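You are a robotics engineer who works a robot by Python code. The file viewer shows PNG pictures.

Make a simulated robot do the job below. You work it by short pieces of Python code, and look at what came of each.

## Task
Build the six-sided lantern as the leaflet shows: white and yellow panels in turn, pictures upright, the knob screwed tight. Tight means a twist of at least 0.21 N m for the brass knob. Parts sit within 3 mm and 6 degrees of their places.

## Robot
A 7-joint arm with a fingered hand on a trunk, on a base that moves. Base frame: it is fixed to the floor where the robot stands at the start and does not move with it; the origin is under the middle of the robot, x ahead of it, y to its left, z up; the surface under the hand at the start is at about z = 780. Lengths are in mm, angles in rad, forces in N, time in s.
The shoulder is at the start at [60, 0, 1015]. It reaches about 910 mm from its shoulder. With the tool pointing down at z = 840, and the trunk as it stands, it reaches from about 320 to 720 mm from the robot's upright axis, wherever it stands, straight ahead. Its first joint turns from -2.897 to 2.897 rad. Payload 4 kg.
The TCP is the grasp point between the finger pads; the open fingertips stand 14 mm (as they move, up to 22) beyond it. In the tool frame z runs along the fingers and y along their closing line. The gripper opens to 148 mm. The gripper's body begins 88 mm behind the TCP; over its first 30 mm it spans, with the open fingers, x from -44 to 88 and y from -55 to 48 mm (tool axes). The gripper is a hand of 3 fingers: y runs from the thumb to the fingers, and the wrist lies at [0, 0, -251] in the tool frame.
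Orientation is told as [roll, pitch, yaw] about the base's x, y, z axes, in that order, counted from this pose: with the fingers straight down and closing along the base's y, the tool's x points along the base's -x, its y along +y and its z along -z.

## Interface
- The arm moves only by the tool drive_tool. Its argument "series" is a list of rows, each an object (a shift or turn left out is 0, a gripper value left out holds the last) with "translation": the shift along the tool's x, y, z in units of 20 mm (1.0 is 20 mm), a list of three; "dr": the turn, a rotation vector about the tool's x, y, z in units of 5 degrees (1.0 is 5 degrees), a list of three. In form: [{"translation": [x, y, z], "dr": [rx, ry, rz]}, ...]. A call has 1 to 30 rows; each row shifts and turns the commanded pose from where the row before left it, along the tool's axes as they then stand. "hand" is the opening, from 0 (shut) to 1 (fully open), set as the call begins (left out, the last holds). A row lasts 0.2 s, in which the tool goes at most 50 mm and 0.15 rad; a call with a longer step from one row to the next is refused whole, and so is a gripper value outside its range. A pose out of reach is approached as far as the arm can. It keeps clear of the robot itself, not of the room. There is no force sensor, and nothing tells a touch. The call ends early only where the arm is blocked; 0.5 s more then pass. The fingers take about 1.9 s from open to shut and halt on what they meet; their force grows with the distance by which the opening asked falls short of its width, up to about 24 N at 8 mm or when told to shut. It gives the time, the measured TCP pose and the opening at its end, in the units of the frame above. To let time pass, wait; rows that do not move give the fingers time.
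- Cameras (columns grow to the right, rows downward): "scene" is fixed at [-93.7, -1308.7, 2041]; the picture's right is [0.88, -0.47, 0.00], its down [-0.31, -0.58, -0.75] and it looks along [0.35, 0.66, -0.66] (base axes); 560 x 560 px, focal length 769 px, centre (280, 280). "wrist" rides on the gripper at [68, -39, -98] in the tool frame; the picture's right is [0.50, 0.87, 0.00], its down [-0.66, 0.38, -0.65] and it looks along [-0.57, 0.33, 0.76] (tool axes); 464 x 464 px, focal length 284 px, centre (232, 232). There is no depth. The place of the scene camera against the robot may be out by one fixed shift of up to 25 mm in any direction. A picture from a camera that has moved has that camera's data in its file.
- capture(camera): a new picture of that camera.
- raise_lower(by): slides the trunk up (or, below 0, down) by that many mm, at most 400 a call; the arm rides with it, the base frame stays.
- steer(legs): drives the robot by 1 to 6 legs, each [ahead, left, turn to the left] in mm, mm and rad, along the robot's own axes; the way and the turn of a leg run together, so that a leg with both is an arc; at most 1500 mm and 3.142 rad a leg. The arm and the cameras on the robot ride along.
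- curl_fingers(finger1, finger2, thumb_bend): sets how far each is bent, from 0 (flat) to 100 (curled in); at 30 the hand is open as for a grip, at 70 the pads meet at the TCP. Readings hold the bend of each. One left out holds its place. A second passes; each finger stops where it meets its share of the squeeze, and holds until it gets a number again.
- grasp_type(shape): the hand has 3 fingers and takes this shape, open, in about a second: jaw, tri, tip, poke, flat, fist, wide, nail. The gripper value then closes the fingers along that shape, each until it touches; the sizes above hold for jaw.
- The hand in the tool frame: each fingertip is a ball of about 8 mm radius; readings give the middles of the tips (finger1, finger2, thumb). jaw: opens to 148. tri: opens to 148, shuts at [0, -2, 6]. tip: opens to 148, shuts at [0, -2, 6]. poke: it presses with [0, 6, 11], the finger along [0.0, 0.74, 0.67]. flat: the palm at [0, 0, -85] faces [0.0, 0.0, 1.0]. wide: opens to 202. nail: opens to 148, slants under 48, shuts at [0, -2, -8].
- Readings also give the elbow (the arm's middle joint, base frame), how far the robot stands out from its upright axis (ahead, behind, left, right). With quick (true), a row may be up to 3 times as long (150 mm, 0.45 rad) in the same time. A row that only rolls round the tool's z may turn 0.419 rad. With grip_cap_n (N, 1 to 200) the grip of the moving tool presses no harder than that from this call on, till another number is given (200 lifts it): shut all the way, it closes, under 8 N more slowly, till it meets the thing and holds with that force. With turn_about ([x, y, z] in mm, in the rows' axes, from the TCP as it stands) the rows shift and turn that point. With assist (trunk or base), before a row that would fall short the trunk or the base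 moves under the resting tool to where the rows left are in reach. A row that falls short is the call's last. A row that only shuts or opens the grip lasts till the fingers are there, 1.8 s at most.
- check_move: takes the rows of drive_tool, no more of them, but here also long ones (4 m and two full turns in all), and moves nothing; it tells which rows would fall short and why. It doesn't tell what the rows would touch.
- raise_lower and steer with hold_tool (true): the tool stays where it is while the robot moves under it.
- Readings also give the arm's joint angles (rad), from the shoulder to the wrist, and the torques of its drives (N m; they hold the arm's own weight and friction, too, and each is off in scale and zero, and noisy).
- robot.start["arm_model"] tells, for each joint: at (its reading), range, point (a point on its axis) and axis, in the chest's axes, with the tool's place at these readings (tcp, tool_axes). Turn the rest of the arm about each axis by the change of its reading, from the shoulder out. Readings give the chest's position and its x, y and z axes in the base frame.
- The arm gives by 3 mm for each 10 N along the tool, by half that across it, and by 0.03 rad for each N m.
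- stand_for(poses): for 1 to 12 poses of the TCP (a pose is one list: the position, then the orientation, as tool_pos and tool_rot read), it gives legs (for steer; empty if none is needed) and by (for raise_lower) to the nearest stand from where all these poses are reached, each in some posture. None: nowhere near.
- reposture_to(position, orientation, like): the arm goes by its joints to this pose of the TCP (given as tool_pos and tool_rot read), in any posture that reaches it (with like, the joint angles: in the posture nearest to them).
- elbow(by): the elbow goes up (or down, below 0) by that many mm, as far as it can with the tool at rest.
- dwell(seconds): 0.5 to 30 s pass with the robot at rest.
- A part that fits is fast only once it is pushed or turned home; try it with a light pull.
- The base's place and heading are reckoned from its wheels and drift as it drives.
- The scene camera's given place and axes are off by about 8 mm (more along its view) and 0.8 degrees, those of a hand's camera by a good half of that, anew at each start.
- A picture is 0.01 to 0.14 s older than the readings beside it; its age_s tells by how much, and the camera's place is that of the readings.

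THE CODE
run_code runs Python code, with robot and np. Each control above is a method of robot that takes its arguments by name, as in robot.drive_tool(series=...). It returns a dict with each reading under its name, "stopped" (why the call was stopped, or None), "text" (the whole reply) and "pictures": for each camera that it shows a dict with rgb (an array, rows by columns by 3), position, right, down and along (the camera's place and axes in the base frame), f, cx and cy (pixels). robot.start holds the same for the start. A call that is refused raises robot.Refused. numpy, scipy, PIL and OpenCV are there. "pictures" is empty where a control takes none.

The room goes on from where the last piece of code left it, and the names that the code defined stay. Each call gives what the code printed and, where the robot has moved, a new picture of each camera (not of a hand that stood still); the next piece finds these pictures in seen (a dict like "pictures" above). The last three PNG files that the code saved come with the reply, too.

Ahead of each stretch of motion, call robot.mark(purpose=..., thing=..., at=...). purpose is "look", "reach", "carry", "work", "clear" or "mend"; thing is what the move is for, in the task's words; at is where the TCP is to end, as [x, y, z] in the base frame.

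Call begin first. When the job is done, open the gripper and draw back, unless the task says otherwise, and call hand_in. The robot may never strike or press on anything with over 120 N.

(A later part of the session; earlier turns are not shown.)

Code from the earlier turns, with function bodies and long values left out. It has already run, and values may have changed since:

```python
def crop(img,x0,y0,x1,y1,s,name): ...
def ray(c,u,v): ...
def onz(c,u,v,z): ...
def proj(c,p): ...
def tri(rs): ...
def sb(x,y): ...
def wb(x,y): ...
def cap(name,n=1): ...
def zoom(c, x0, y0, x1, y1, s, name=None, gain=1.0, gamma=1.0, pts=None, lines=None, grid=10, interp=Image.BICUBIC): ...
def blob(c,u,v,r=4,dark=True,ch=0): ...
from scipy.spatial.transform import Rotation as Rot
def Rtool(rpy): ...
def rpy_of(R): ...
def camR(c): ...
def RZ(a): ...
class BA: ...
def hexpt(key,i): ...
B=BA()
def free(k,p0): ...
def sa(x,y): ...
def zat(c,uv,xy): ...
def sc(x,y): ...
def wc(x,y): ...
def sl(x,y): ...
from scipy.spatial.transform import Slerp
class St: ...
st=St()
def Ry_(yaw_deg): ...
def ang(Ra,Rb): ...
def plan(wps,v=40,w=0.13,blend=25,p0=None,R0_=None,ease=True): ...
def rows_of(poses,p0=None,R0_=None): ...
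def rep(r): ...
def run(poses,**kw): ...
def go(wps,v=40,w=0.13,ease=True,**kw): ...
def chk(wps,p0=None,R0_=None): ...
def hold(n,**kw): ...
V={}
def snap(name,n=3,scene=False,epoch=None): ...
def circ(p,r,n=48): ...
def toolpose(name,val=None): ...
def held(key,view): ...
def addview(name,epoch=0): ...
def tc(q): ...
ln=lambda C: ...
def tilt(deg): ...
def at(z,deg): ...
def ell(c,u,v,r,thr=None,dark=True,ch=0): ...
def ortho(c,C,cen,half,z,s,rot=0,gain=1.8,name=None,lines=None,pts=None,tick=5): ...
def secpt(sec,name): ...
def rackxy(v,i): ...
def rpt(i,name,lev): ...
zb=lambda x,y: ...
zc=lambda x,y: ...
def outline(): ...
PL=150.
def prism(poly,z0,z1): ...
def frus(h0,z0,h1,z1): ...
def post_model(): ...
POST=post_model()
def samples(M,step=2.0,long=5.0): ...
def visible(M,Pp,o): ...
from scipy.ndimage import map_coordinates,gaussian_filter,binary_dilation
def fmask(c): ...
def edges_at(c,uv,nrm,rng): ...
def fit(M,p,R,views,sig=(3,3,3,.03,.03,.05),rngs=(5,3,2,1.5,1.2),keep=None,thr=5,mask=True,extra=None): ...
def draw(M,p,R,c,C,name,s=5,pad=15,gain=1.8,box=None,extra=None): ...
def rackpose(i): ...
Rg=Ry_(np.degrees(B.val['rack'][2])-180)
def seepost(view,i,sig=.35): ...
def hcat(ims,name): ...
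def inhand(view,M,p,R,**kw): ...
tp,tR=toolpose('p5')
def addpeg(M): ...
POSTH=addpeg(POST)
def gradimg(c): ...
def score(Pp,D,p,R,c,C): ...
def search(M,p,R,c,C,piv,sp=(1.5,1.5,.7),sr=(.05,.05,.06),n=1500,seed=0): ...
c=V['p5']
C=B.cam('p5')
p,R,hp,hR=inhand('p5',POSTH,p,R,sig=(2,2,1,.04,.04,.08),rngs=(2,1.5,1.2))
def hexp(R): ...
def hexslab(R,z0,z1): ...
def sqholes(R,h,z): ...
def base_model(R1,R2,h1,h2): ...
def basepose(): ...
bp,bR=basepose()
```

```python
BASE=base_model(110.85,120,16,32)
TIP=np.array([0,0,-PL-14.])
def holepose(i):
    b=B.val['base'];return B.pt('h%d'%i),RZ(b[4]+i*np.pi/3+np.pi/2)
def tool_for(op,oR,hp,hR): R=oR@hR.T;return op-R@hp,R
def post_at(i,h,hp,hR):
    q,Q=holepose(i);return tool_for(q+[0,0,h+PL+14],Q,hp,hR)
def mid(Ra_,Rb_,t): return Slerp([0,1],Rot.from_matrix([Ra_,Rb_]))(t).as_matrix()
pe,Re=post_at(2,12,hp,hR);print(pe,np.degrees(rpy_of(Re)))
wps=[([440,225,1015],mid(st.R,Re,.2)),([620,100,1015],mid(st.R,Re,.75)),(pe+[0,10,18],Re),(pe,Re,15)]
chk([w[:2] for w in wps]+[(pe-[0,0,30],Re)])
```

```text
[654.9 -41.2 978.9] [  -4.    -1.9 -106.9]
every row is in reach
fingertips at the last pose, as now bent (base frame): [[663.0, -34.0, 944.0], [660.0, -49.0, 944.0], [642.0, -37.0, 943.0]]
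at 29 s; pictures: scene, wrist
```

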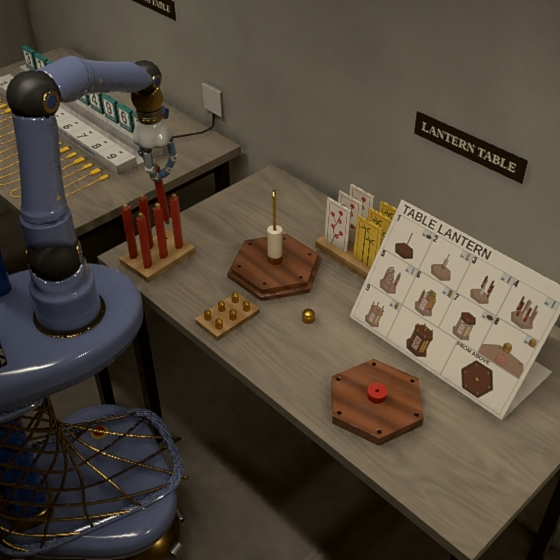

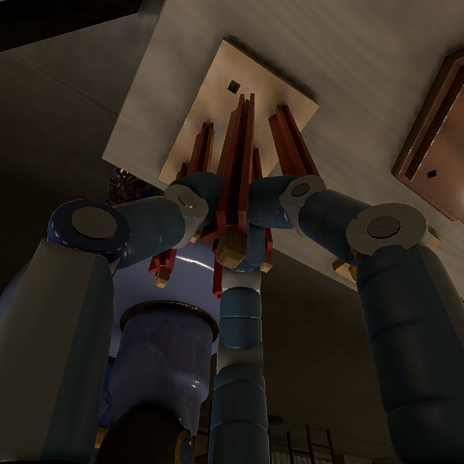

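```python
def seeholes(view,hs,r=None,tol=3):
    c=V[view];C=B.cam(view);out=[]
    for i in hs:
        q=B.pt('h%d'%i);uv=proj(C,q);dep=(q-C['position'])@C['along'];rr=7.5*C['f']/dep
        if dep<20 or uv.min()<rr-2 or uv.max()>464-rr+2: continue
        try: m=ell(c,*uv,rr)
        except Exception: continue
        if np.linalg.norm(m-uv)<tol: B.see(view,'h%d'%i,m,.3);out.append((i,(m-uv).round(1).tolist()))
        else: out.append((i,'no'))
    print('holes',out)
go(wps,v=42)
c=snap('q1',scene=True);addview('q1');tp,tR=toolpose('q1')
p,R,hp,hR=inhand('q1',POSTH,tp+tR@hp,tR@hR,sig=(2,2,.5,.04,.04,.08),rngs=(3,2,1.5,1.2))
C=B.cam('q1');draw(POSTH,p,R,c,C,'a.png',5,pad=40)
draw(BASE,*basepose(),c,C,'b.png',3,box=(0,0,464,300))
```

```text
t 31.9 pos [656.1, -42.1, 978.6] rot [-0.074, -0.033, -1.869] err [ 1.2 -0.9 -0.3] deg [0.04, 0.24, -0.23] w 10.9 stopped None
   q [-0.079, 0.976, -0.485, 0.592, 0.374, 1.703, 0.112] tq [-0.76, -19.66, -1.83, -5.55, -0.09, 0.09, 0.12] chestz 1014.3
q1 world [653.  -40.6 989.2] [-0.1 -0.  75.5] hand [  0.   -3.  -10.7] {'n': [203], 'rms': 0.53, 'sd': [0.04, 0.3, 0.34, 0.11, 0.03, 0.22]}
at 32 s; pictures: scene, wrist, a.png, b.png
```

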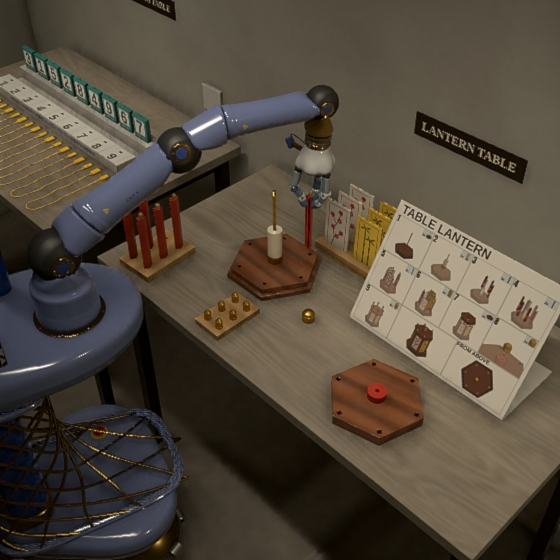

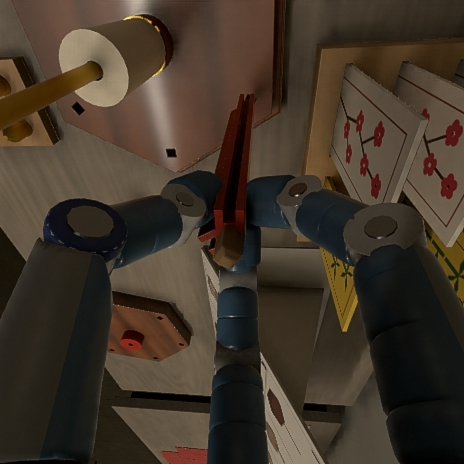

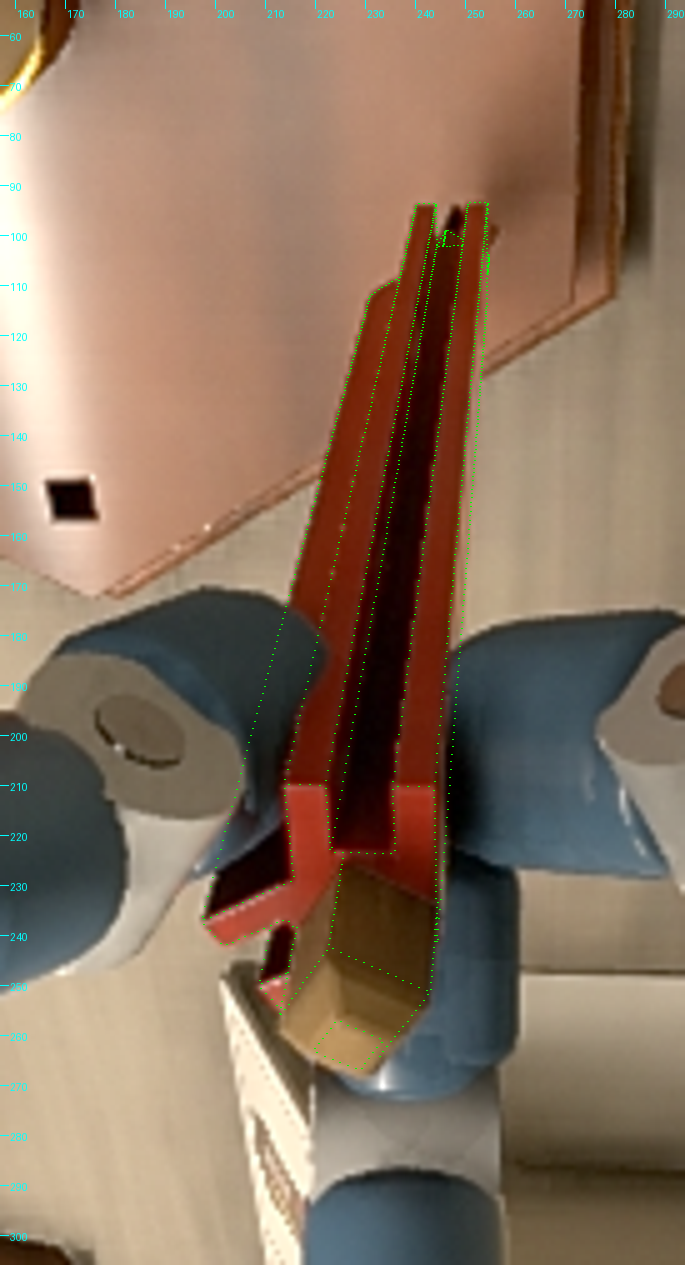

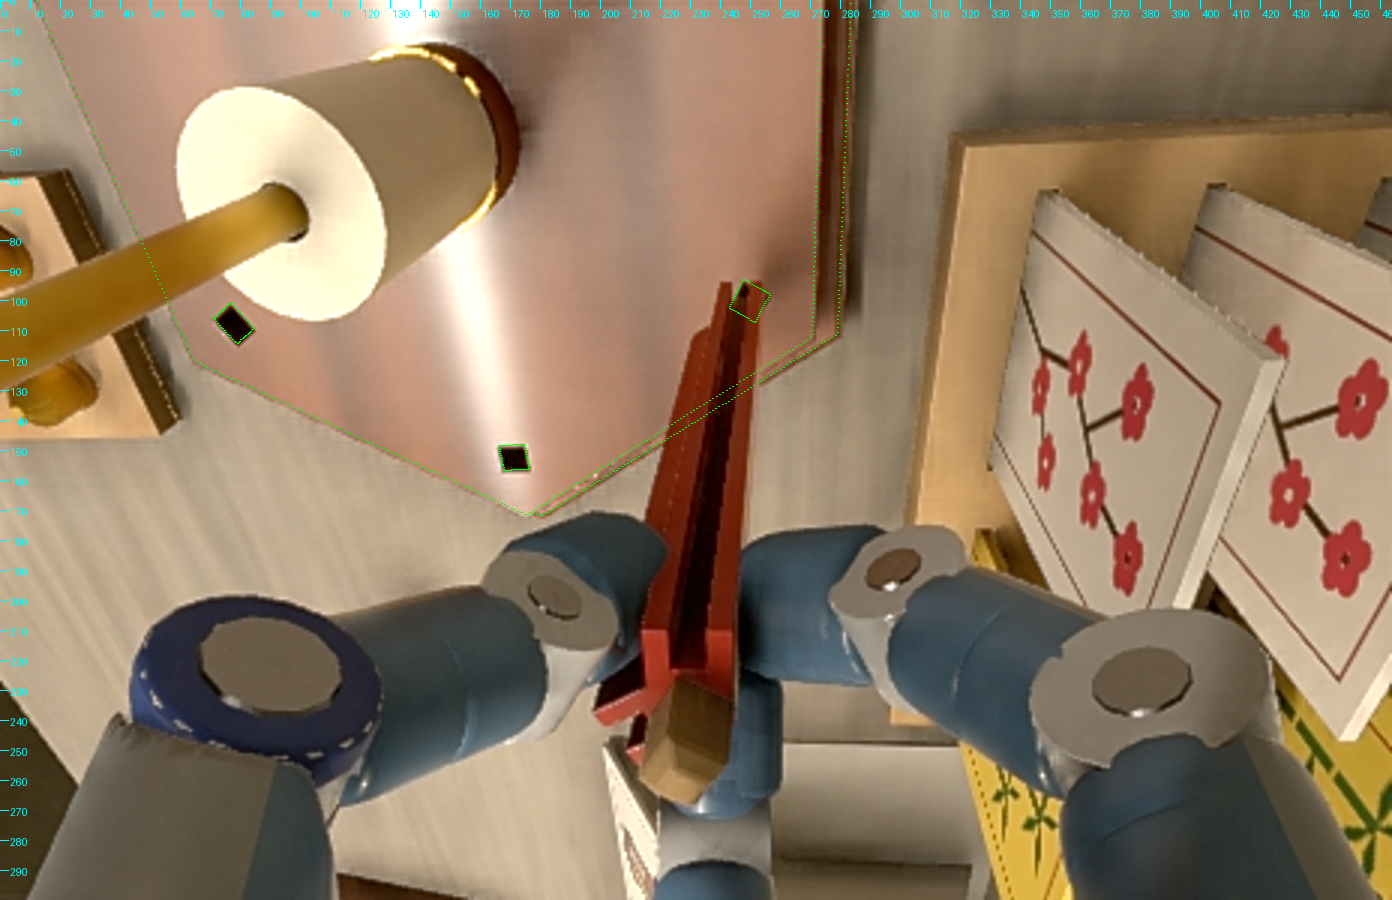

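```python
def basefit(view,keep=None):
    c=V[view];C=B.cam(view);bp,bR=basepose()
    p,R,inf=fit(BASE,bp,bR,[(c,C)],sig=(.8,.8,.5,.0015,.0015,.002),rngs=(2.5,1.5,1.2),keep=keep or (lambda Q,W:Q[:,2]>-1))
    return p,R,inf
def rel(view,i,p,R):
    bp,bR,inf=basefit(view);Z=bR@RZ(i*np.pi/3);q=bp+Z@[90,0,0];Q=Z@RZ(np.pi/2)
    d=q-(p+R@TIP);dr=Rot.from_matrix(Q@R.T).as_rotvec()
    print('base shift',(bp-basepose()[0]).round(2).tolist(),inf['n'],'| hole-tip',d.round(2).tolist(),'rot needed',np.degrees(dr).round(2).tolist())
    return d,dr
def corrected(d,dr,tipw,dz=0):
    # commanded pose that moves the tip by d (xy) and turns about it by dr
    Q=Rot.from_rotvec(dr).as_matrix();return tipw+np.array([d[0],d[1],dz])+Q@(st.p-tipw),Q@st.R
d,dr=rel('q1',2,p,R)
pc,Rc=corrected(d,dr,p+R@TIP)
go([(pc+[0,0,d[2]+5],Rc,5),(pc+[0,0,d[2]-7],Rc,4)])
c=snap('q2');addview('q2');tp,tR=toolpose('q2')
p,R,hp,hR=inhand('q2',POSTH,tp+tR@hp,tR@hR,sig=(2,2,1,.04,.04,.08),rngs=(3,2,1.5,1.2))
d,dr=rel('q2',2,p,R);print(st.last['fingertips'])
draw(POSTH,p,R,c,B.cam('q2'),'a.png',5,pad=40)
```

```text
base shift [0.61, -0.12, 1.58] [100] | hole-tip [1.4, 0.19, -10.18] rot needed [0.02, 0.17, 1.35]
t 33.5 pos [656.5, -41.1, 960.9] rot [-0.074, -0.034, -1.842] err [-0.2 -0.1 -0.8] deg [-0.04, 0.09, -0.03] w 11.0 stopped None
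   q [-0.093, 0.976, -0.482, 0.651, 0.365, 1.649, 0.08] tq [-0.29, -19.09, -1.71, -6.2, -0.02, 0.21, 0.08] chestz 1014.3
q2 world [654.5 -39.3 971.7] [-0.3  0.6 77.7] hand [  0.4  -3.  -10.9] {'n': [209], 'rms': 0.57, 'sd': [0.05, 0.35, 0.41, 0.11, 0.03, 0.22]}
base shift [0.31, -0.38, 1.42] [91] | hole-tip [0.42, 0.08, 7.16] rot needed [0.5, -0.16, -0.84]
[[9.4, 5.6, 3.9], [-7.4, 5.4, 4.0], [0.2, -13.9, 5.7]]
at 33 s; pictures: scene, wrist, a.png
```

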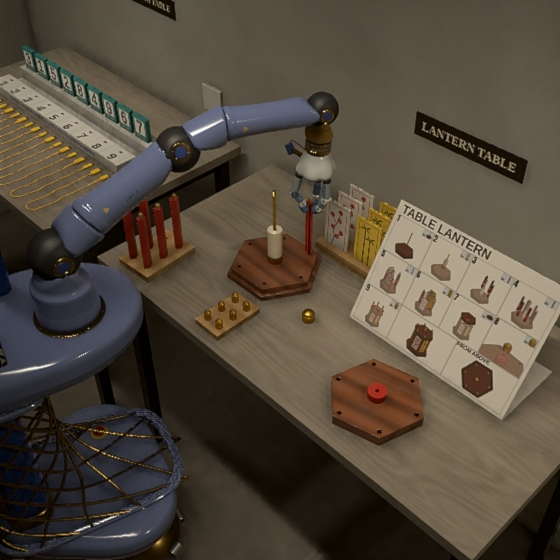

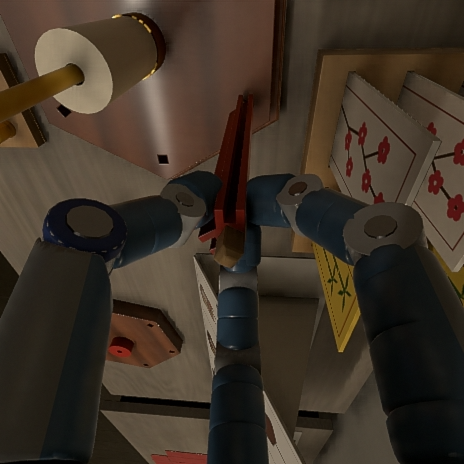

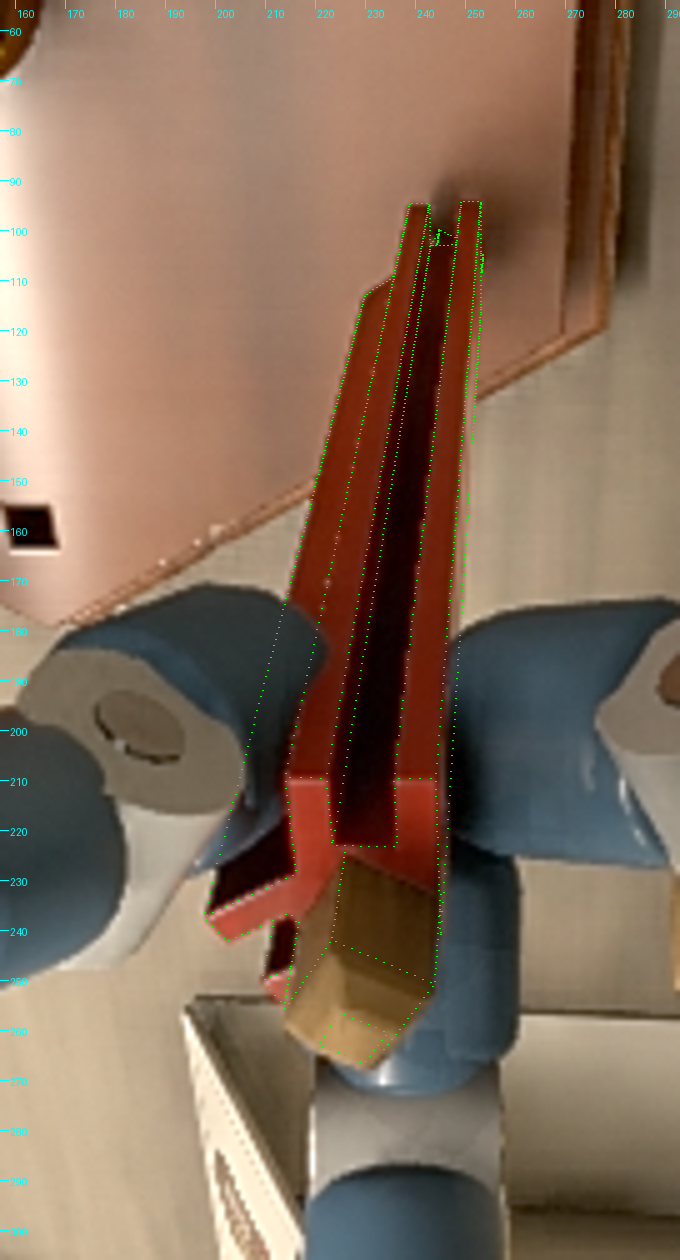

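```python
robot.mark(purpose='work',thing='post',at=[656,-42,952])
go([(st.p+[-.3,-1.2,-11.5],st.R,4)])
c=snap('q3',scene=True);addview('q3');tp,tR=toolpose('q3')
p,R,hp,hR=inhand('q3',POSTH,tp+tR@hp,tR@hR,sig=(2,2,2,.04,.04,.08),rngs=(4,3,2,1.5,1.2))
d,dr=rel('q3',2,p,R);print(st.last['fingertips'])
draw(POSTH,p,R,c,B.cam('q3'),'a.png',5,pad=40)
q,Q=holepose(2);draw(POST,q+[0,0,150],Q,V['sq3'],B.cam('S0'),'b.png',12,pad=10,gain=1.4)
```

```text
t 34.6 pos [656.3, -42.4, 953.4] rot [-0.071, -0.033, -1.842] err [-0.1 -0.2  3.2] deg [-0.03, -0.1, -0.03] w 11.3 stopped None
   q [-0.099, 0.965, -0.48, 0.698, 0.363, 1.611, 0.072] tq [-0.1, -14.73, -1.02, -4.15, 0.1, 0.19, 0.05] chestz 1014.4
q3 world [653.7 -40.7 963.9] [-0.3  0.  77.8] hand [  0.3  -3.1 -11.2] {'n': [207], 'rms': 0.55, 'sd': [0.06, 0.38, 0.44, 0.13, 0.03, 0.21]}
base shift [0.71, -0.48, 1.44] [85] | hole-tip [0.5, 0.52, 15.0] rot needed [0.19, 0.24, -0.95]
[[9.4, 5.6, 3.9], [-7.4, 5.4, 4.0], [0.2, -13.9, 5.7]]
at 35 s; pictures: scene, wrist, a.png, b.png
```

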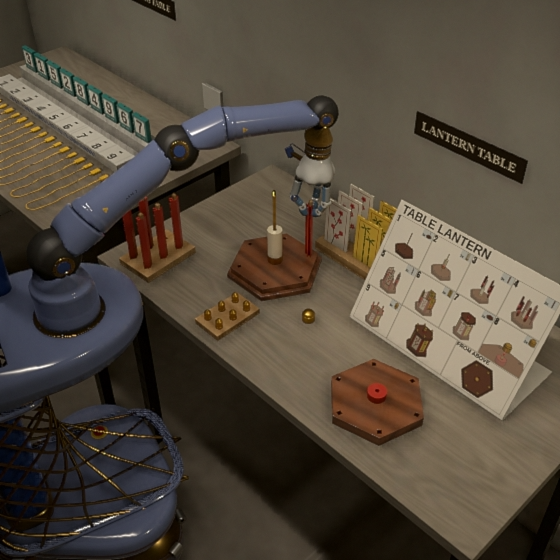

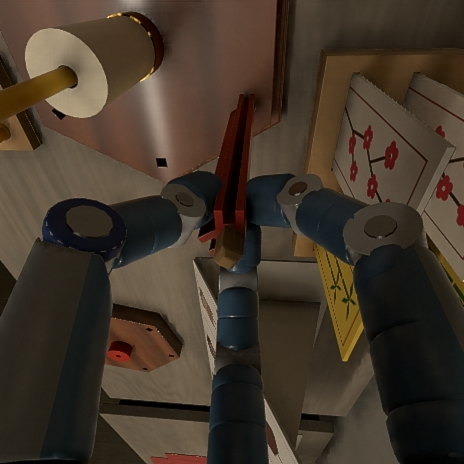

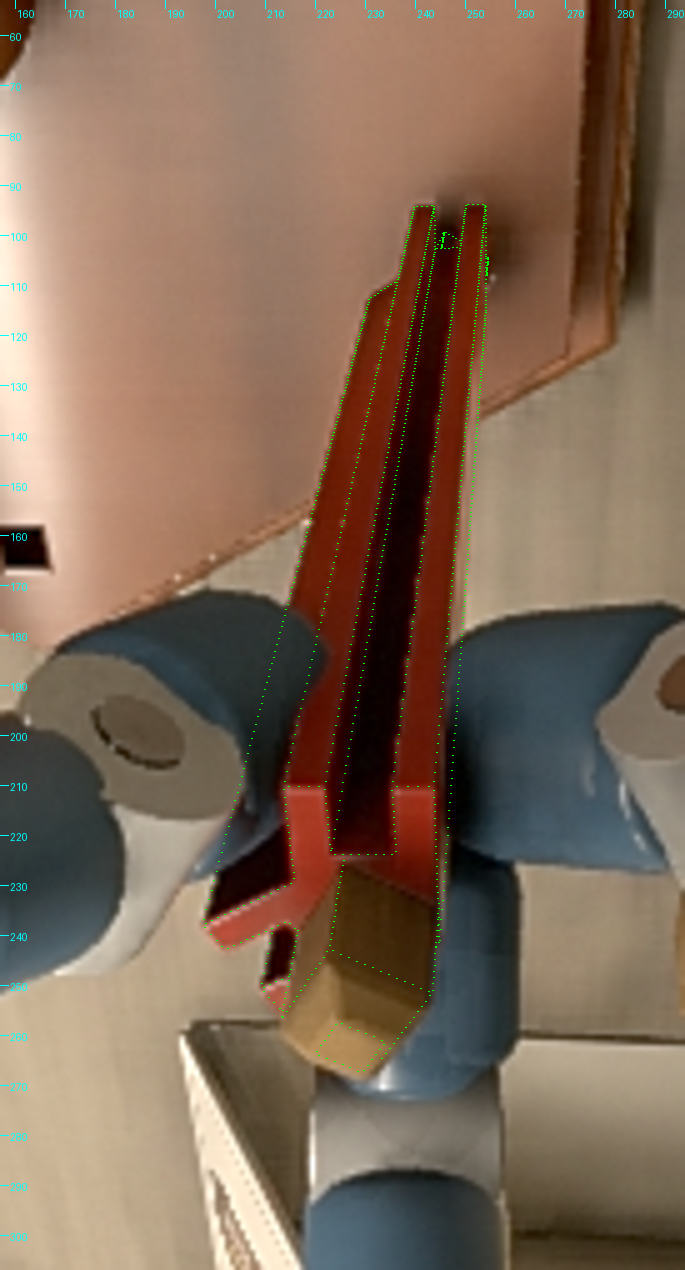

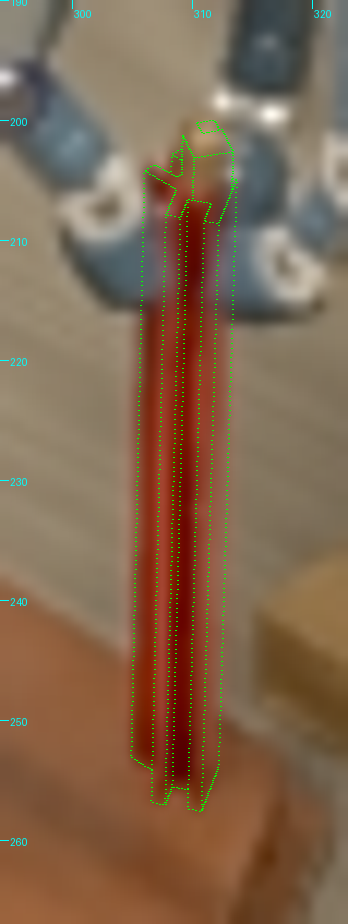

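```python
go([(st.p+[0,0,5.0],st.R,4)])
c=snap('q4');addview('q4');tp,tR=toolpose('q4')
p,R,hp,hR=inhand('q4',POSTH,tp+tR@hp,tR@hR,sig=(2,2,2,.04,.04,.08),rngs=(4,3,2,1.5,1.2))
d,dr=rel('q4',2,p,R)
```

```text
t 35.6 pos [657.1, -43.4, 954.1] rot [-0.073, -0.032, -1.845] err [ 0.7 -1.2 -1.1] deg [0.05, -0.0, -0.2] w 11.2 stopped None
   q [-0.096, 0.972, -0.478, 0.681, 0.363, 1.623, 0.075] tq [-0.56, -19.56, -1.91, -5.72, -0.09, 0.15, 0.09] chestz 1014.2
q4 world [654.4 -41.  965.2] [-0.   0.2 77.8] hand [  0.4  -3.  -11.1] {'n': [207], 'rms': 0.51, 'sd': [0.06, 0.36, 0.43, 0.12, 0.03, 0.21]}
base shift [0.44, -0.45, 1.85] [85] | hole-tip [0.47, 0.55, 14.08] rot needed [0.09, -0.08, -0.97]
at 36 s; pictures: scene, wrist
```

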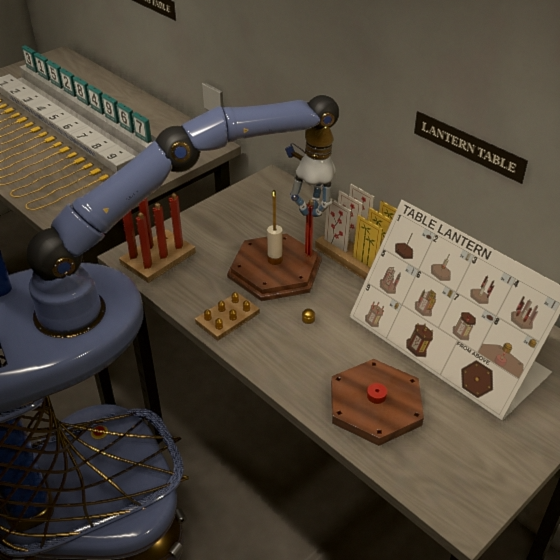

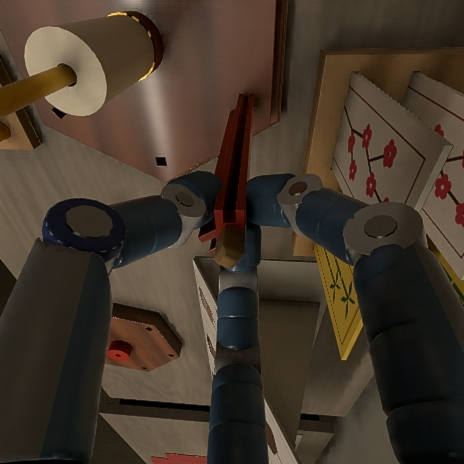

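```python
go([(st.p+[0,0,2.0],st.R,4)])
c=snap('q5');addview('q5');tp,tR=toolpose('q5')
p,R,hp,hR=inhand('q5',POSTH,tp+tR@hp,tR@hR,sig=(2,2,2,.04,.04,.08),rngs=(4,3,2,1.5,1.2))
d,dr=rel('q5',2,p,R)
for n in('q2','q3','q4','q5'): print(n,ell(V[n],162,160.5,9),V[n]['toolm'][0])
hcat([zoom(V[n],215,80,285,140,6,None,1.8,.8) for n in('q3','q4','q5')],'a.png')
```

```text
t 36.4 pos [657.1, -41.8, 956.9] rot [-0.073, -0.032, -1.845] err [ 0.7  0.4 -0.3] deg [0.05, -0.0, -0.2] w 11.2 stopped None
   q [-0.096, 0.969, -0.478, 0.679, 0.363, 1.627, 0.075] tq [-0.57, -19.38, -1.93, -5.77, -0.09, 0.17, 0.08] chestz 1014.3
q5 world [654.6 -39.8 968. ] [-0.4  0.3 77.8] hand [  0.7  -3.2 -11.3] {'n': [207], 'rms': 0.58, 'sd': [0.06, 0.36, 0.42, 0.13, 0.03, 0.21]}
base shift [1.03, -0.22, 1.82] [94] | hole-tip [0.37, 0.47, 11.28] rot needed [0.38, 0.09, -0.98]
q2 (162.93, 159.3) [656.4 -40.7 960.6]
q3 (161.41, 162.54) [655.7 -41.9 952.6]
q4 (161.06, 161.53) [656.3 -42.4 954. ]
q5 (162.12, 161.13) [656.6 -41.5 956.5]
at 36 s; pictures: scene, wrist, a.png
```

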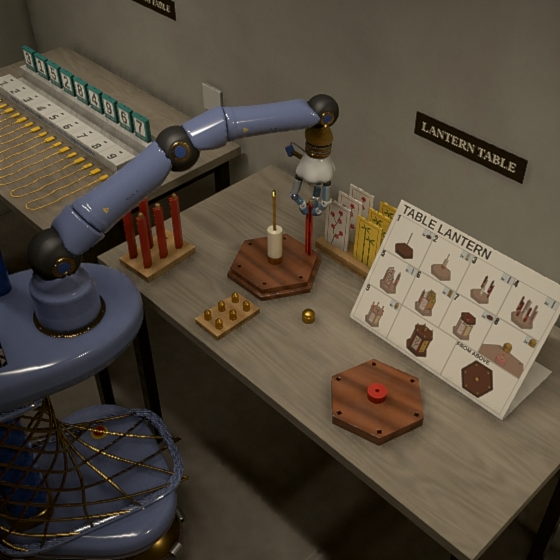

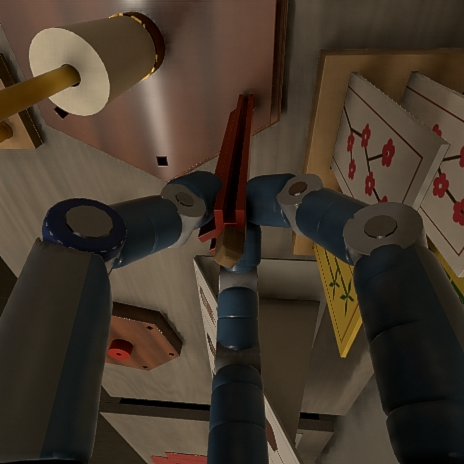

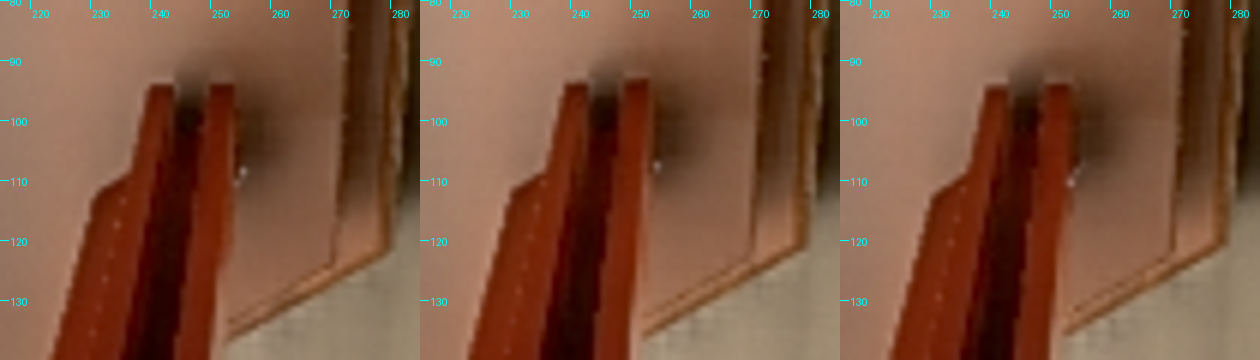

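```python
pc,Rc=corrected([0,0],np.radians([0,0,-0.9]),p+R@TIP)
go([(np.r_[pc[:2],946.3],Rc,4)])
c=snap('q6');addview('q6');tp,tR=toolpose('q6')
p,R,hp,hR=inhand('q6',POSTH,tp+tR@hp,tR@hR,sig=(2,2,2,.04,.04,.08),rngs=(5,3,2,1.5,1.2))
d,dr=rel('q6',2,p,R);print(st.last['fingertips'])
```

```text
t 37.6 pos [656.7, -42.7, 952.2] rot [-0.068, -0.031, -1.85] err [ 0.3 -0.4  5.9] deg [0.03, -0.29, 0.42] w 11.9 stopped None
   q [-0.101, 0.962, -0.478, 0.709, 0.361, 1.6, 0.077] tq [-1.01, -9.98, -0.39, -1.06, 0.06, 0.15, 0.05] chestz 1014.4
q6 world [653.7 -40.9 964.6] [-0.2 -0.1 77.7] hand [  0.6  -3.3 -12.2] {'n': [211], 'rms': 0.52, 'sd': [0.05, 0.35, 0.41, 0.13, 0.03, 0.21]}
base shift [0.78, -0.5, 1.51] [83] | hole-tip [0.56, 0.27, 14.37] rot needed [0.07, 0.25, -0.87]
[[9.4, 5.6, 3.9], [-7.4, 5.4, 4.0], [0.2, -13.9, 5.7]]
at 38 s; pictures: scene, wrist
```

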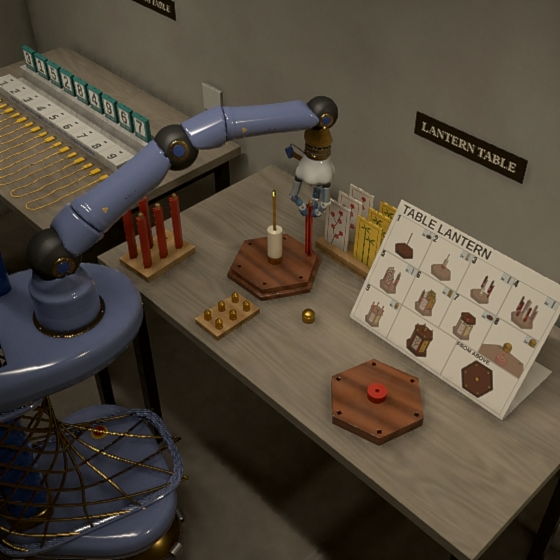

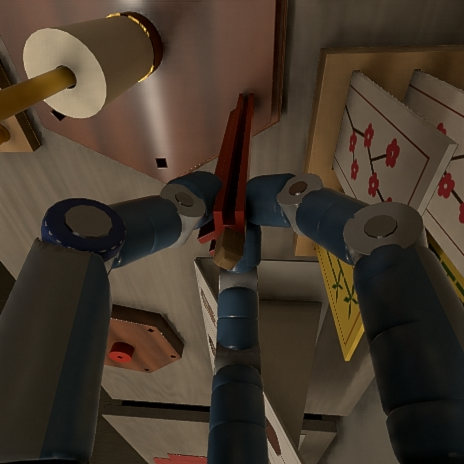

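```python
robot.mark(purpose='clear',thing='post',at=[656,-42,997])
go([(np.r_[st.p[:2],952.5],st.R,6)])
hold(1,hand=0.25)
p,R=rackpose(3)
up=st.p-st.R[:,2]*45
robot.mark(purpose='reach',thing='post',at=[p[0],p[1],942])
go([(up,st.R,20),([620,65,1020],mid(st.R,Rg,.3)),([p[0]+25,p[1]-5,1005],Rg),([p[0],p[1],984],Rg,25)],v=45)
c=snap('r1',scene=True);addview('r1')
for i in(3,5,2): p,R=seepost('r1',i,.35 if i==3 else .6)
B.solve();print(rackpose(3)[0],toolpose('r1')[0])
q,Q=holepose(2);draw(POST,q+[0,0,150],Q,V['sr1'],B.cam('S0'),'b.png',12,pad=10,gain=1.4)
```

```text
t 38.5 pos [657.3, -43.2, 952.1] rot [-0.071, -0.033, -1.851] err [ 0.9 -0.9 -0.4] deg [-0.03, -0.1, 0.36] w 11.7 stopped None
   q [-0.096, 0.969, -0.476, 0.691, 0.361, 1.616, 0.082] tq [-0.06, -17.78, -1.55, -5.62, 0.01, 0.29, 0.12] chestz 1014.3
t 39.7 pos [656.6, -42.3, 950.6] rot [-0.073, -0.033, -1.852] err [ 0.2 -0.  -1.9] deg [-0.0, 0.01, 0.3] w 37.7 stopped None
   q [-0.096, 0.969, -0.476, 0.693, 0.361, 1.614, 0.082] tq [-0.34, -19.21, -1.78, -5.91, -0.02, 0.17, 0.07] chestz 1014.5
t 43.2 pos [315.1, 188.0, 983.2] rot [-0.002, 0.0, -2.788] err [-0.4  0.1 -0.8] deg [0.11, 0.04, 0.26] w 37.3 stopped None
   q [-1.192, -0.08, -0.531, 2.121, -0.044, 1.089, 1.901] tq [-0.24, -4.61, 0.37, -5.79, 0.07, -0.04, 0.08] chestz 1014.4
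3 [315.2 187.7 948.9] {'n': [222], 'rms': 0.56, 'sd': [0.21, 0.25, 0.55, 0.08, 0.07, 0.29]}
5 [266.9 170.4 949.7] {'n': [190], 'rms': 0.54, 'sd': [0.49, 0.4, 0.69, 0.12, 0.14, 0.3]}
2 [334.3 136.  949. ] {'n': [163], 'rms': 0.42, 'sd': [0.15, 0.53, 0.59, 0.15, 0.06, 0.51]}
rms 0.29 bad: [('p1', 'P1__tip', [1.3, 0.3])]
[315.6 187.9 950.3] [314.3 188.7 983.5]
at 43 s; pictures: scene, wrist, b.png
```

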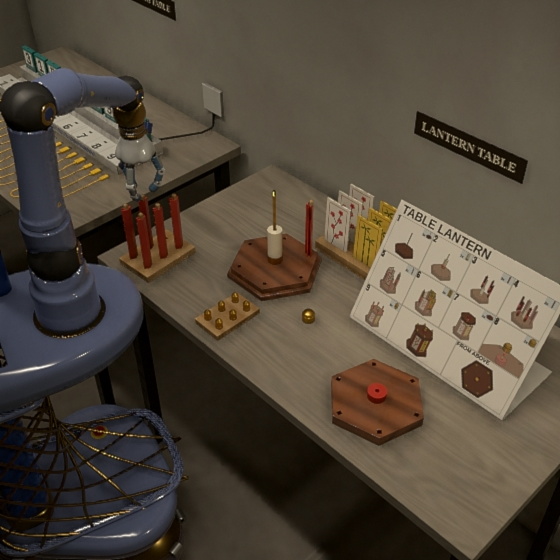

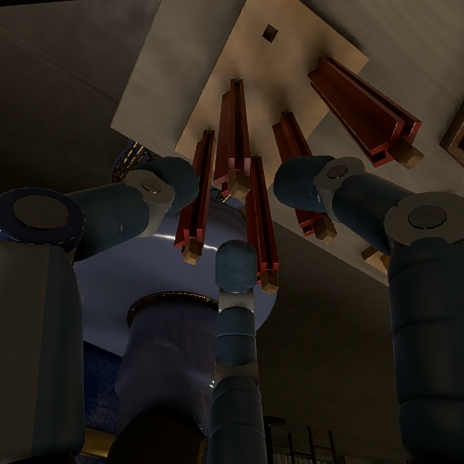

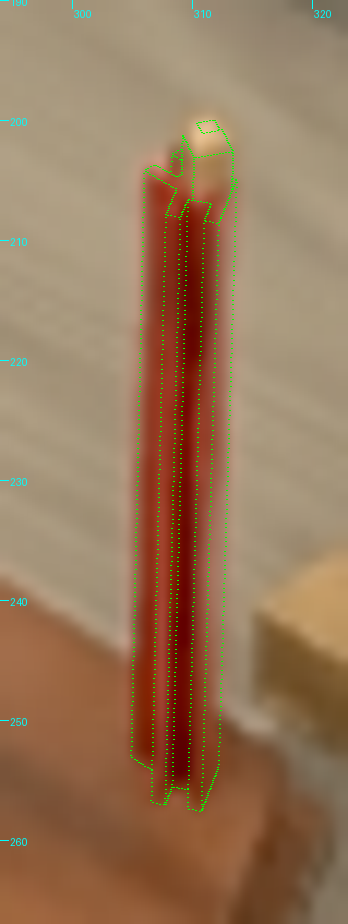

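```python
def grab(i,view,cap_n=12,lift=62):
    global p,R,hp,hR
    q,Q=rackpose(i);off=np.clip((toolpose(view)[0]-st.p)[:2]*.5,-.6,.6);xy=q[:2]-off
    go([(np.r_[xy,974],st.R),(np.r_[xy,942],st.R,15)],v=20)
    r=hold(1,hand=0.0,grip_cap_n=cap_n);print(r['fingertips'])
    z0=st.p[2]
    robot.mark(purpose='carry',thing='post',at=list(map(float,goal)))
    go([(st.p+[0,0,18],st.R,8),(st.p+[0,0,lift],st.R,25)]);print(st.last['fingertips'])
    n=view+'L';c=snap(n);addview(n);C=B.cam(n)
    p,R=search(POSTH,q+[0,0,lift],Q,c,C,[0,0,-14])
    p,R,hp,hR=inhand(n,POSTH,p,R,sig=(2,2,1,.04,.04,.08),rngs=(2,1.5,1.2))
    draw(POSTH,p,R,c,C,'a.png',4,pad=40)
goal=holepose(1)[0]+[0,0,140]
grab(3,'r1')
```

```text
t 44.6 pos [316.6, 186.9, 941.3] rot [-0.001, -0.001, -2.796] err [ 0.4 -0.6 -0.7] deg [0.03, 0.07, -0.2] w 37.3 stopped None
   q [-1.168, -0.007, -0.539, 2.199, -0.002, 0.949, 1.855] tq [-0.36, -6.31, 0.12, -5.53, -0.06, -0.02, 0.12] chestz 1014.4
t 46.1 pos [316.5, 186.9, 941.4] rot [-0.001, -0.001, -2.796] err [ 0.3 -0.6 -0.6] deg [0.03, 0.07, -0.2] w 12.8 stopped None
   q [-1.168, -0.009, -0.539, 2.201, -0.002, 0.949, 1.855] tq [-0.25, -5.64, -0.04, -5.79, -0.03, 0.02, 0.06] chestz 1014.4
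[[8.1, 5.7, 6.1], [-8.2, 6.7, 4.6], [0.8, -14.6, 5.3]]
t 47.8 pos [317.6, 187.3, 1003.0] rot [-0.001, 0.001, -2.796] err [ 1.4 -0.2 -1. ] deg [0.07, -0.03, -0.2] w 12.8 stopped None
   q [-1.161, -0.096, -0.503, 2.073, -0.049, 1.154, 1.906] tq [-0.44, -4.69, 0.48, -6.12, 0.02, -0.02, 0.13] chestz 1014.4
[[7.6, 5.2, 5.5], [-7.0, 5.4, 5.2], [0.1, -16.0, 7.0]]
r1L world [ 314.1  189.  1012.5] [-1.5 -0.8 19.7] hand [-2.7 -2.5 -9.7] {'n': [177], 'rms': 0.55, 'sd': [0.37, 0.37, 0.58, 0.11, 0.11, 0.33]}
at 48 s; pictures: scene, wrist, a.png
```

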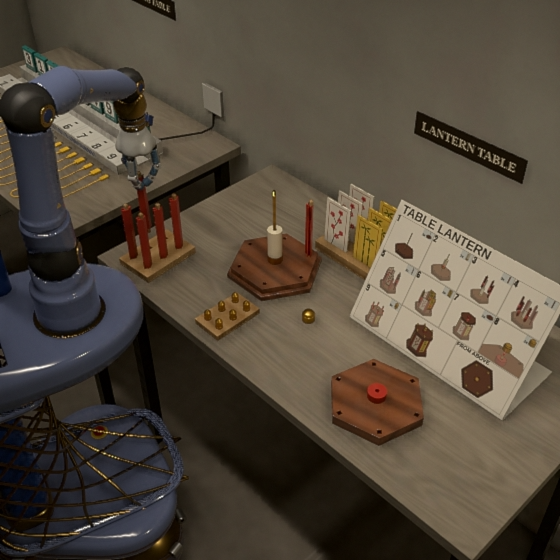

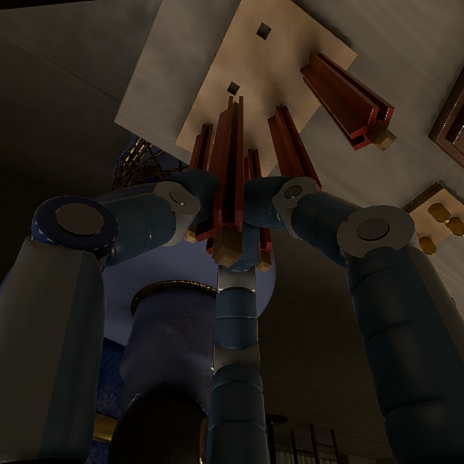

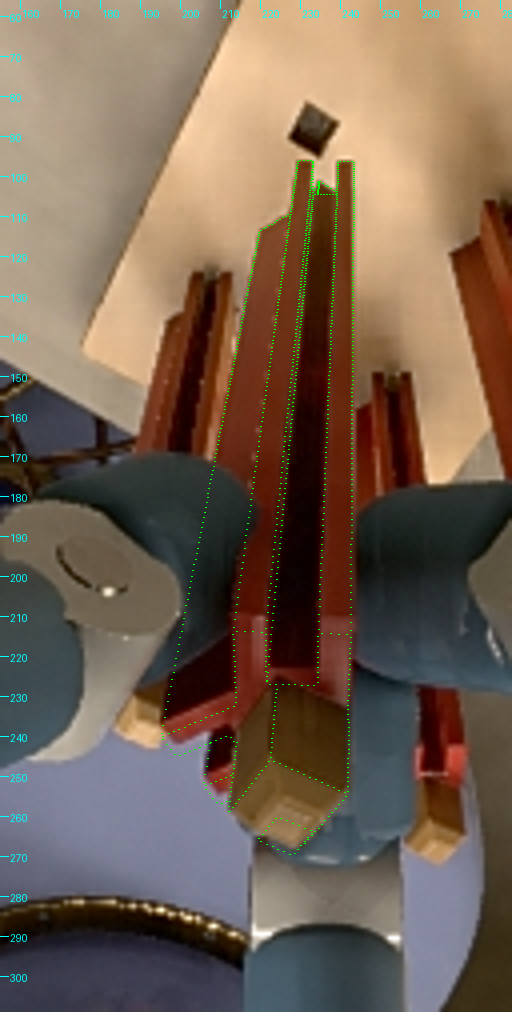

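```python
def bestfit(M,p,R,c,C,far,sig=(2,2,1,.04,.04,.08),keep=None,offs=(0,-1.5,1.5,-3,3),lat=(0,)):
    gradimg(c);best=None;Pp,D=samples(M);ok=visible(M,Pp,R.T@(C['position']-p));Pp,D=Pp[ok],D[ok]
    rad=p-C['position'];rad[2]=0;rad/=np.linalg.norm(rad);tn=np.cross([0,0,1],rad);fw=p+R@np.array(far,float)
    for o,l in [(o,0) for o in offs]+[(0,l) for l in lat if l]:
        a=p-fw;b=a+rad*o+tn*l;ax=np.cross(a,b)/np.linalg.norm(a)/np.linalg.norm(b);Q=Rot.from_rotvec(ax).as_matrix()
        q,Rq,inf=fit(M,fw+Q@a,Q@R,[(c,C)],sig=sig,rngs=(3,2,1.5,1.2),keep=keep);s_=score(Pp,D,q,Rq,c,C)
        if best is None or s_>best[0]: best=(s_,q,Rq,inf)
    return best[1:]
def inhand(view,M,p,R,far=(0,0,-150),**kw):
    kw.pop('rngs',None)
    c=V[view];C=B.cam(view);p,R,inf=bestfit(M,p,R,c,C,far,**kw);tp,tR=toolpose(view)
    hp,hR=tR.T@(p-tp),tR.T@R
    print(view,'world',p,np.degrees(Rot.from_matrix(R).as_euler('xyz')).round(1),'hand',hp,inf);return p,R,hp,hR
p,R,hp,hR=inhand('r1L',POSTH,p,R,lat=(-1.5,1.5))
draw(POSTH,p,R,V['r1L'],B.cam('r1L'),'a.png',4,pad=40)
pe,Re=post_at(1,10,hp,hR);print(pe,np.degrees(rpy_of(Re)))
wps=[([440,228,1010],mid(st.R,Re,.2)),([480,150,1012],mid(st.R,Re,.4)),([475,-30,1012],mid(st.R,Re,.7)),([530,-112,1005],Re),(pe+[-6,0,14],Re),(pe,Re,15)]
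chk([w[:2] for w in wps]+[(pe-[0,0,30],Re)])
```

```text
r1L world [ 315.3  190.3 1012.4] [-1.9  0.1 20. ] hand [-1.1 -3.3 -9.5] {'n': [185], 'rms': 0.57, 'sd': [0.27, 0.28, 0.44, 0.09, 0.09, 0.28]}
[ 594.3 -108.6  977.9] [  -2.     0.2 -163.4]
every row is in reach
fingertips at the last pose, as now bent (base frame): [[603.0, -111.0, 943.0], [588.0, -115.0, 943.0], [590.0, -93.0, 942.0]]
at 48 s; pictures: scene, wrist, a.png
```

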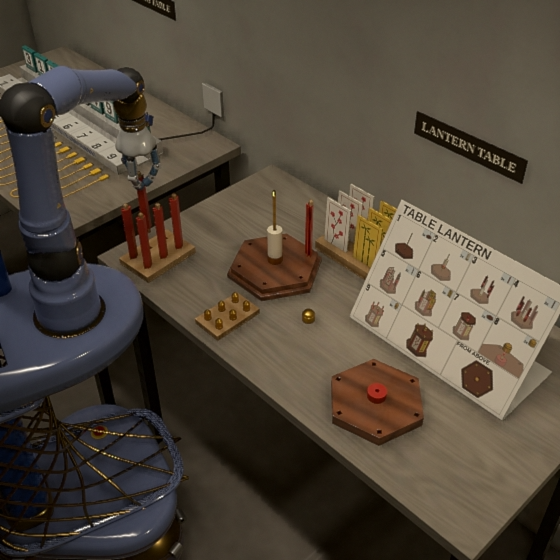

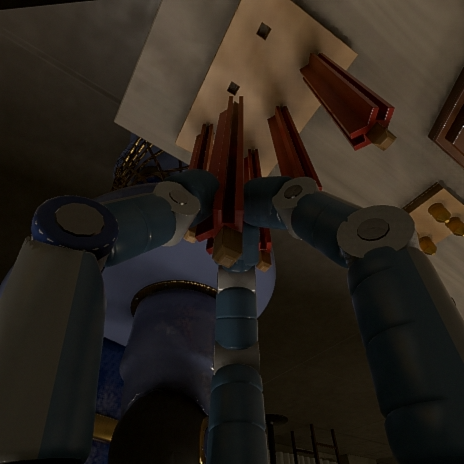

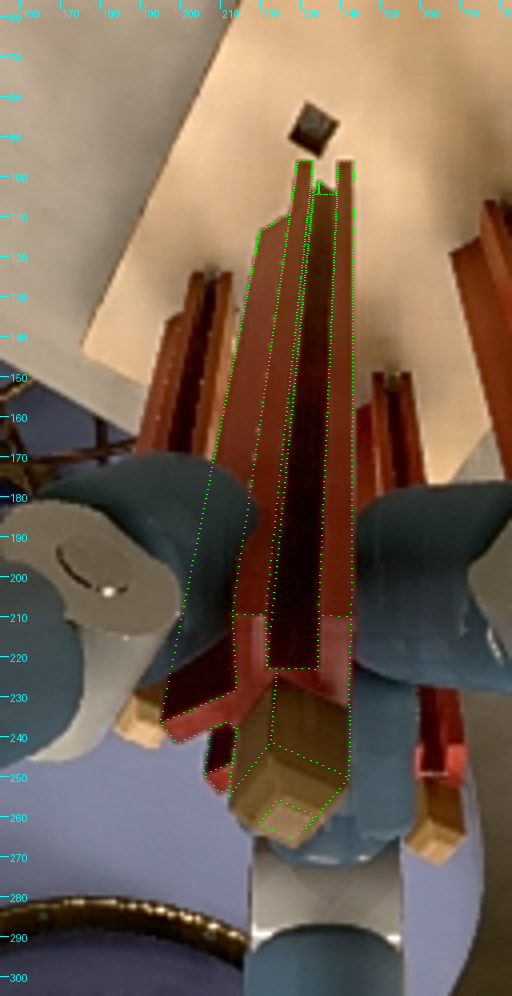

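```python
def measure(n,i,scene=False):
    global p,R,hp,hR,d,dr
    c=snap(n,scene=scene);addview(n);tp,tR=toolpose(n)
    p,R,hp,hR=inhand(n,POSTH,tp+tR@hp,tR@hR,sig=(2,2,.8,.04,.04,.08),lat=(-2,2))
    d,dr=rel(n,i,p,R);C=B.cam(n)
    hcat([draw(POSTH,p,R,c,C,None,4,pad=25),draw(BASE,*basefit(n)[:2],c,C,None,2,box=(0,0,464,300))],'a.png')
go(wps,v=42)
measure('r2',1)
```

```text
t 51.5 pos [595.4, -108.6, 977.6] rot [-0.034, 0.0, -2.851] err [ 1.1  0.  -0.3] deg [-0.1, 0.13, 0.07] w 11.7 stopped None
   q [-0.18, 0.721, -0.719, 1.169, 0.48, 1.429, 0.794] tq [-0.7, -16.3, -3.05, -5.68, 0.0, 0.03, 0.08] chestz 1014.4
r2 world [ 593.1 -105.7  987.3] [ 0.   0.  17.2] hand [-0.9 -3.7 -9.3] {'n': [190], 'rms': 0.55, 'sd': [0.28, 0.23, 0.41, 0.08, 0.09, 0.26]}
base shift [0.07, -0.12, 0.75] [99] | hole-tip [-0.28, -0.56, -9.12] rot needed [0.05, -0.01, -0.23]
at 51 s; pictures: scene, wrist, a.png
```

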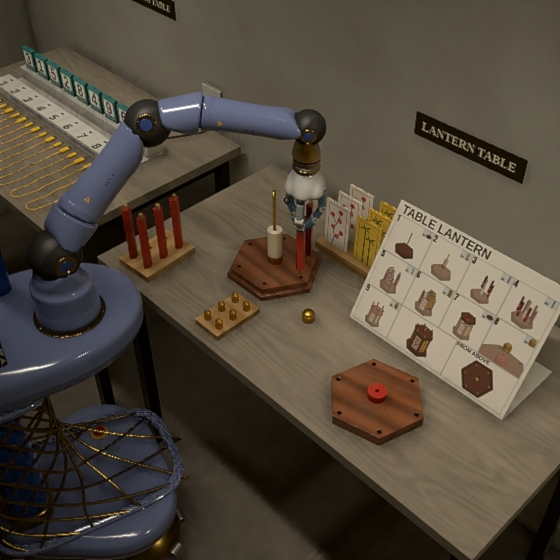

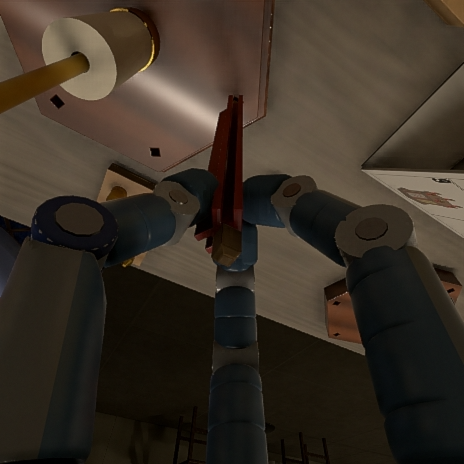

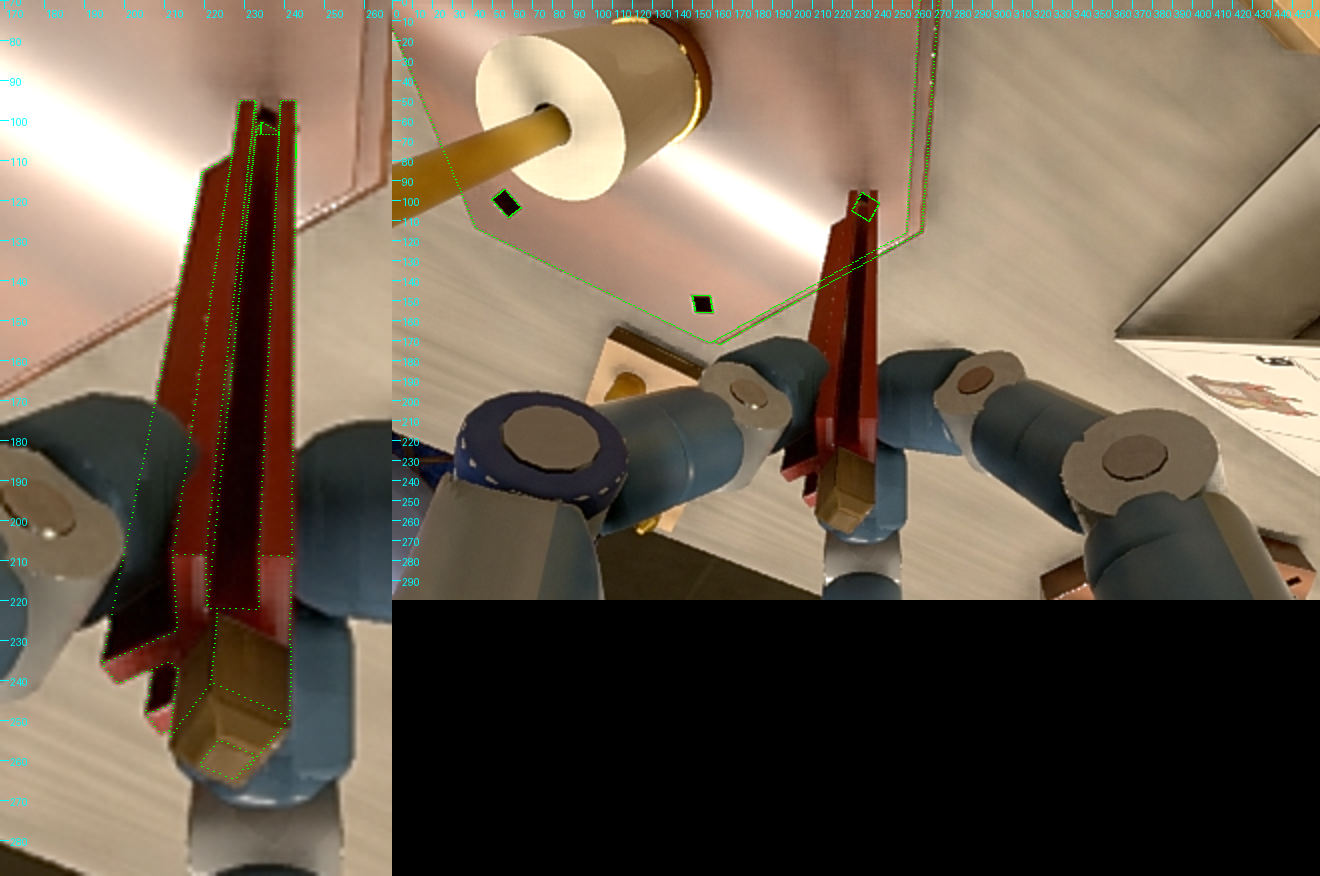

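```python
def insert(n,i):
    robot.mark(purpose='work',thing='post',at=[float(st.p[0]),float(st.p[1]),float(st.p[2]-(p[2]-964))])
    pc,Rc=corrected(d,dr,p+R@TIP);dz=963.9-p[2]
    go([(pc+[0,0,d[2]+4],Rc,6),(pc+[0,0,d[2]-6],Rc,4),(pc+[0,0,dz-3.0],Rc,5)])
    measure(n,i)
insert('r3',1)
```

```text
t 53.2 pos [594.0, -110.1, 952.9] rot [-0.033, 0.002, -2.859] err [-0.  -0.8  1.4] deg [-0.17, 0.01, -0.16] w 12.0 stopped None
   q [-0.188, 0.73, -0.71, 1.237, 0.487, 1.358, 0.785] tq [-1.01, -13.54, -2.05, -4.06, 0.08, 0.01, 0.04] chestz 1014.5
r3 world [ 591.4 -106.2  962.8] [-0.3 -0.2 16.9] hand [-0.9 -3.8 -9.8] {'n': [183], 'rms': 0.53, 'sd': [0.28, 0.23, 0.41, 0.08, 0.09, 0.25]}
base shift [0.25, -0.48, 0.04] [86] | hole-tip [0.5, 0.24, 14.78] rot needed [0.23, 0.35, 0.04]
at 53 s; pictures: scene, wrist, a.png
```

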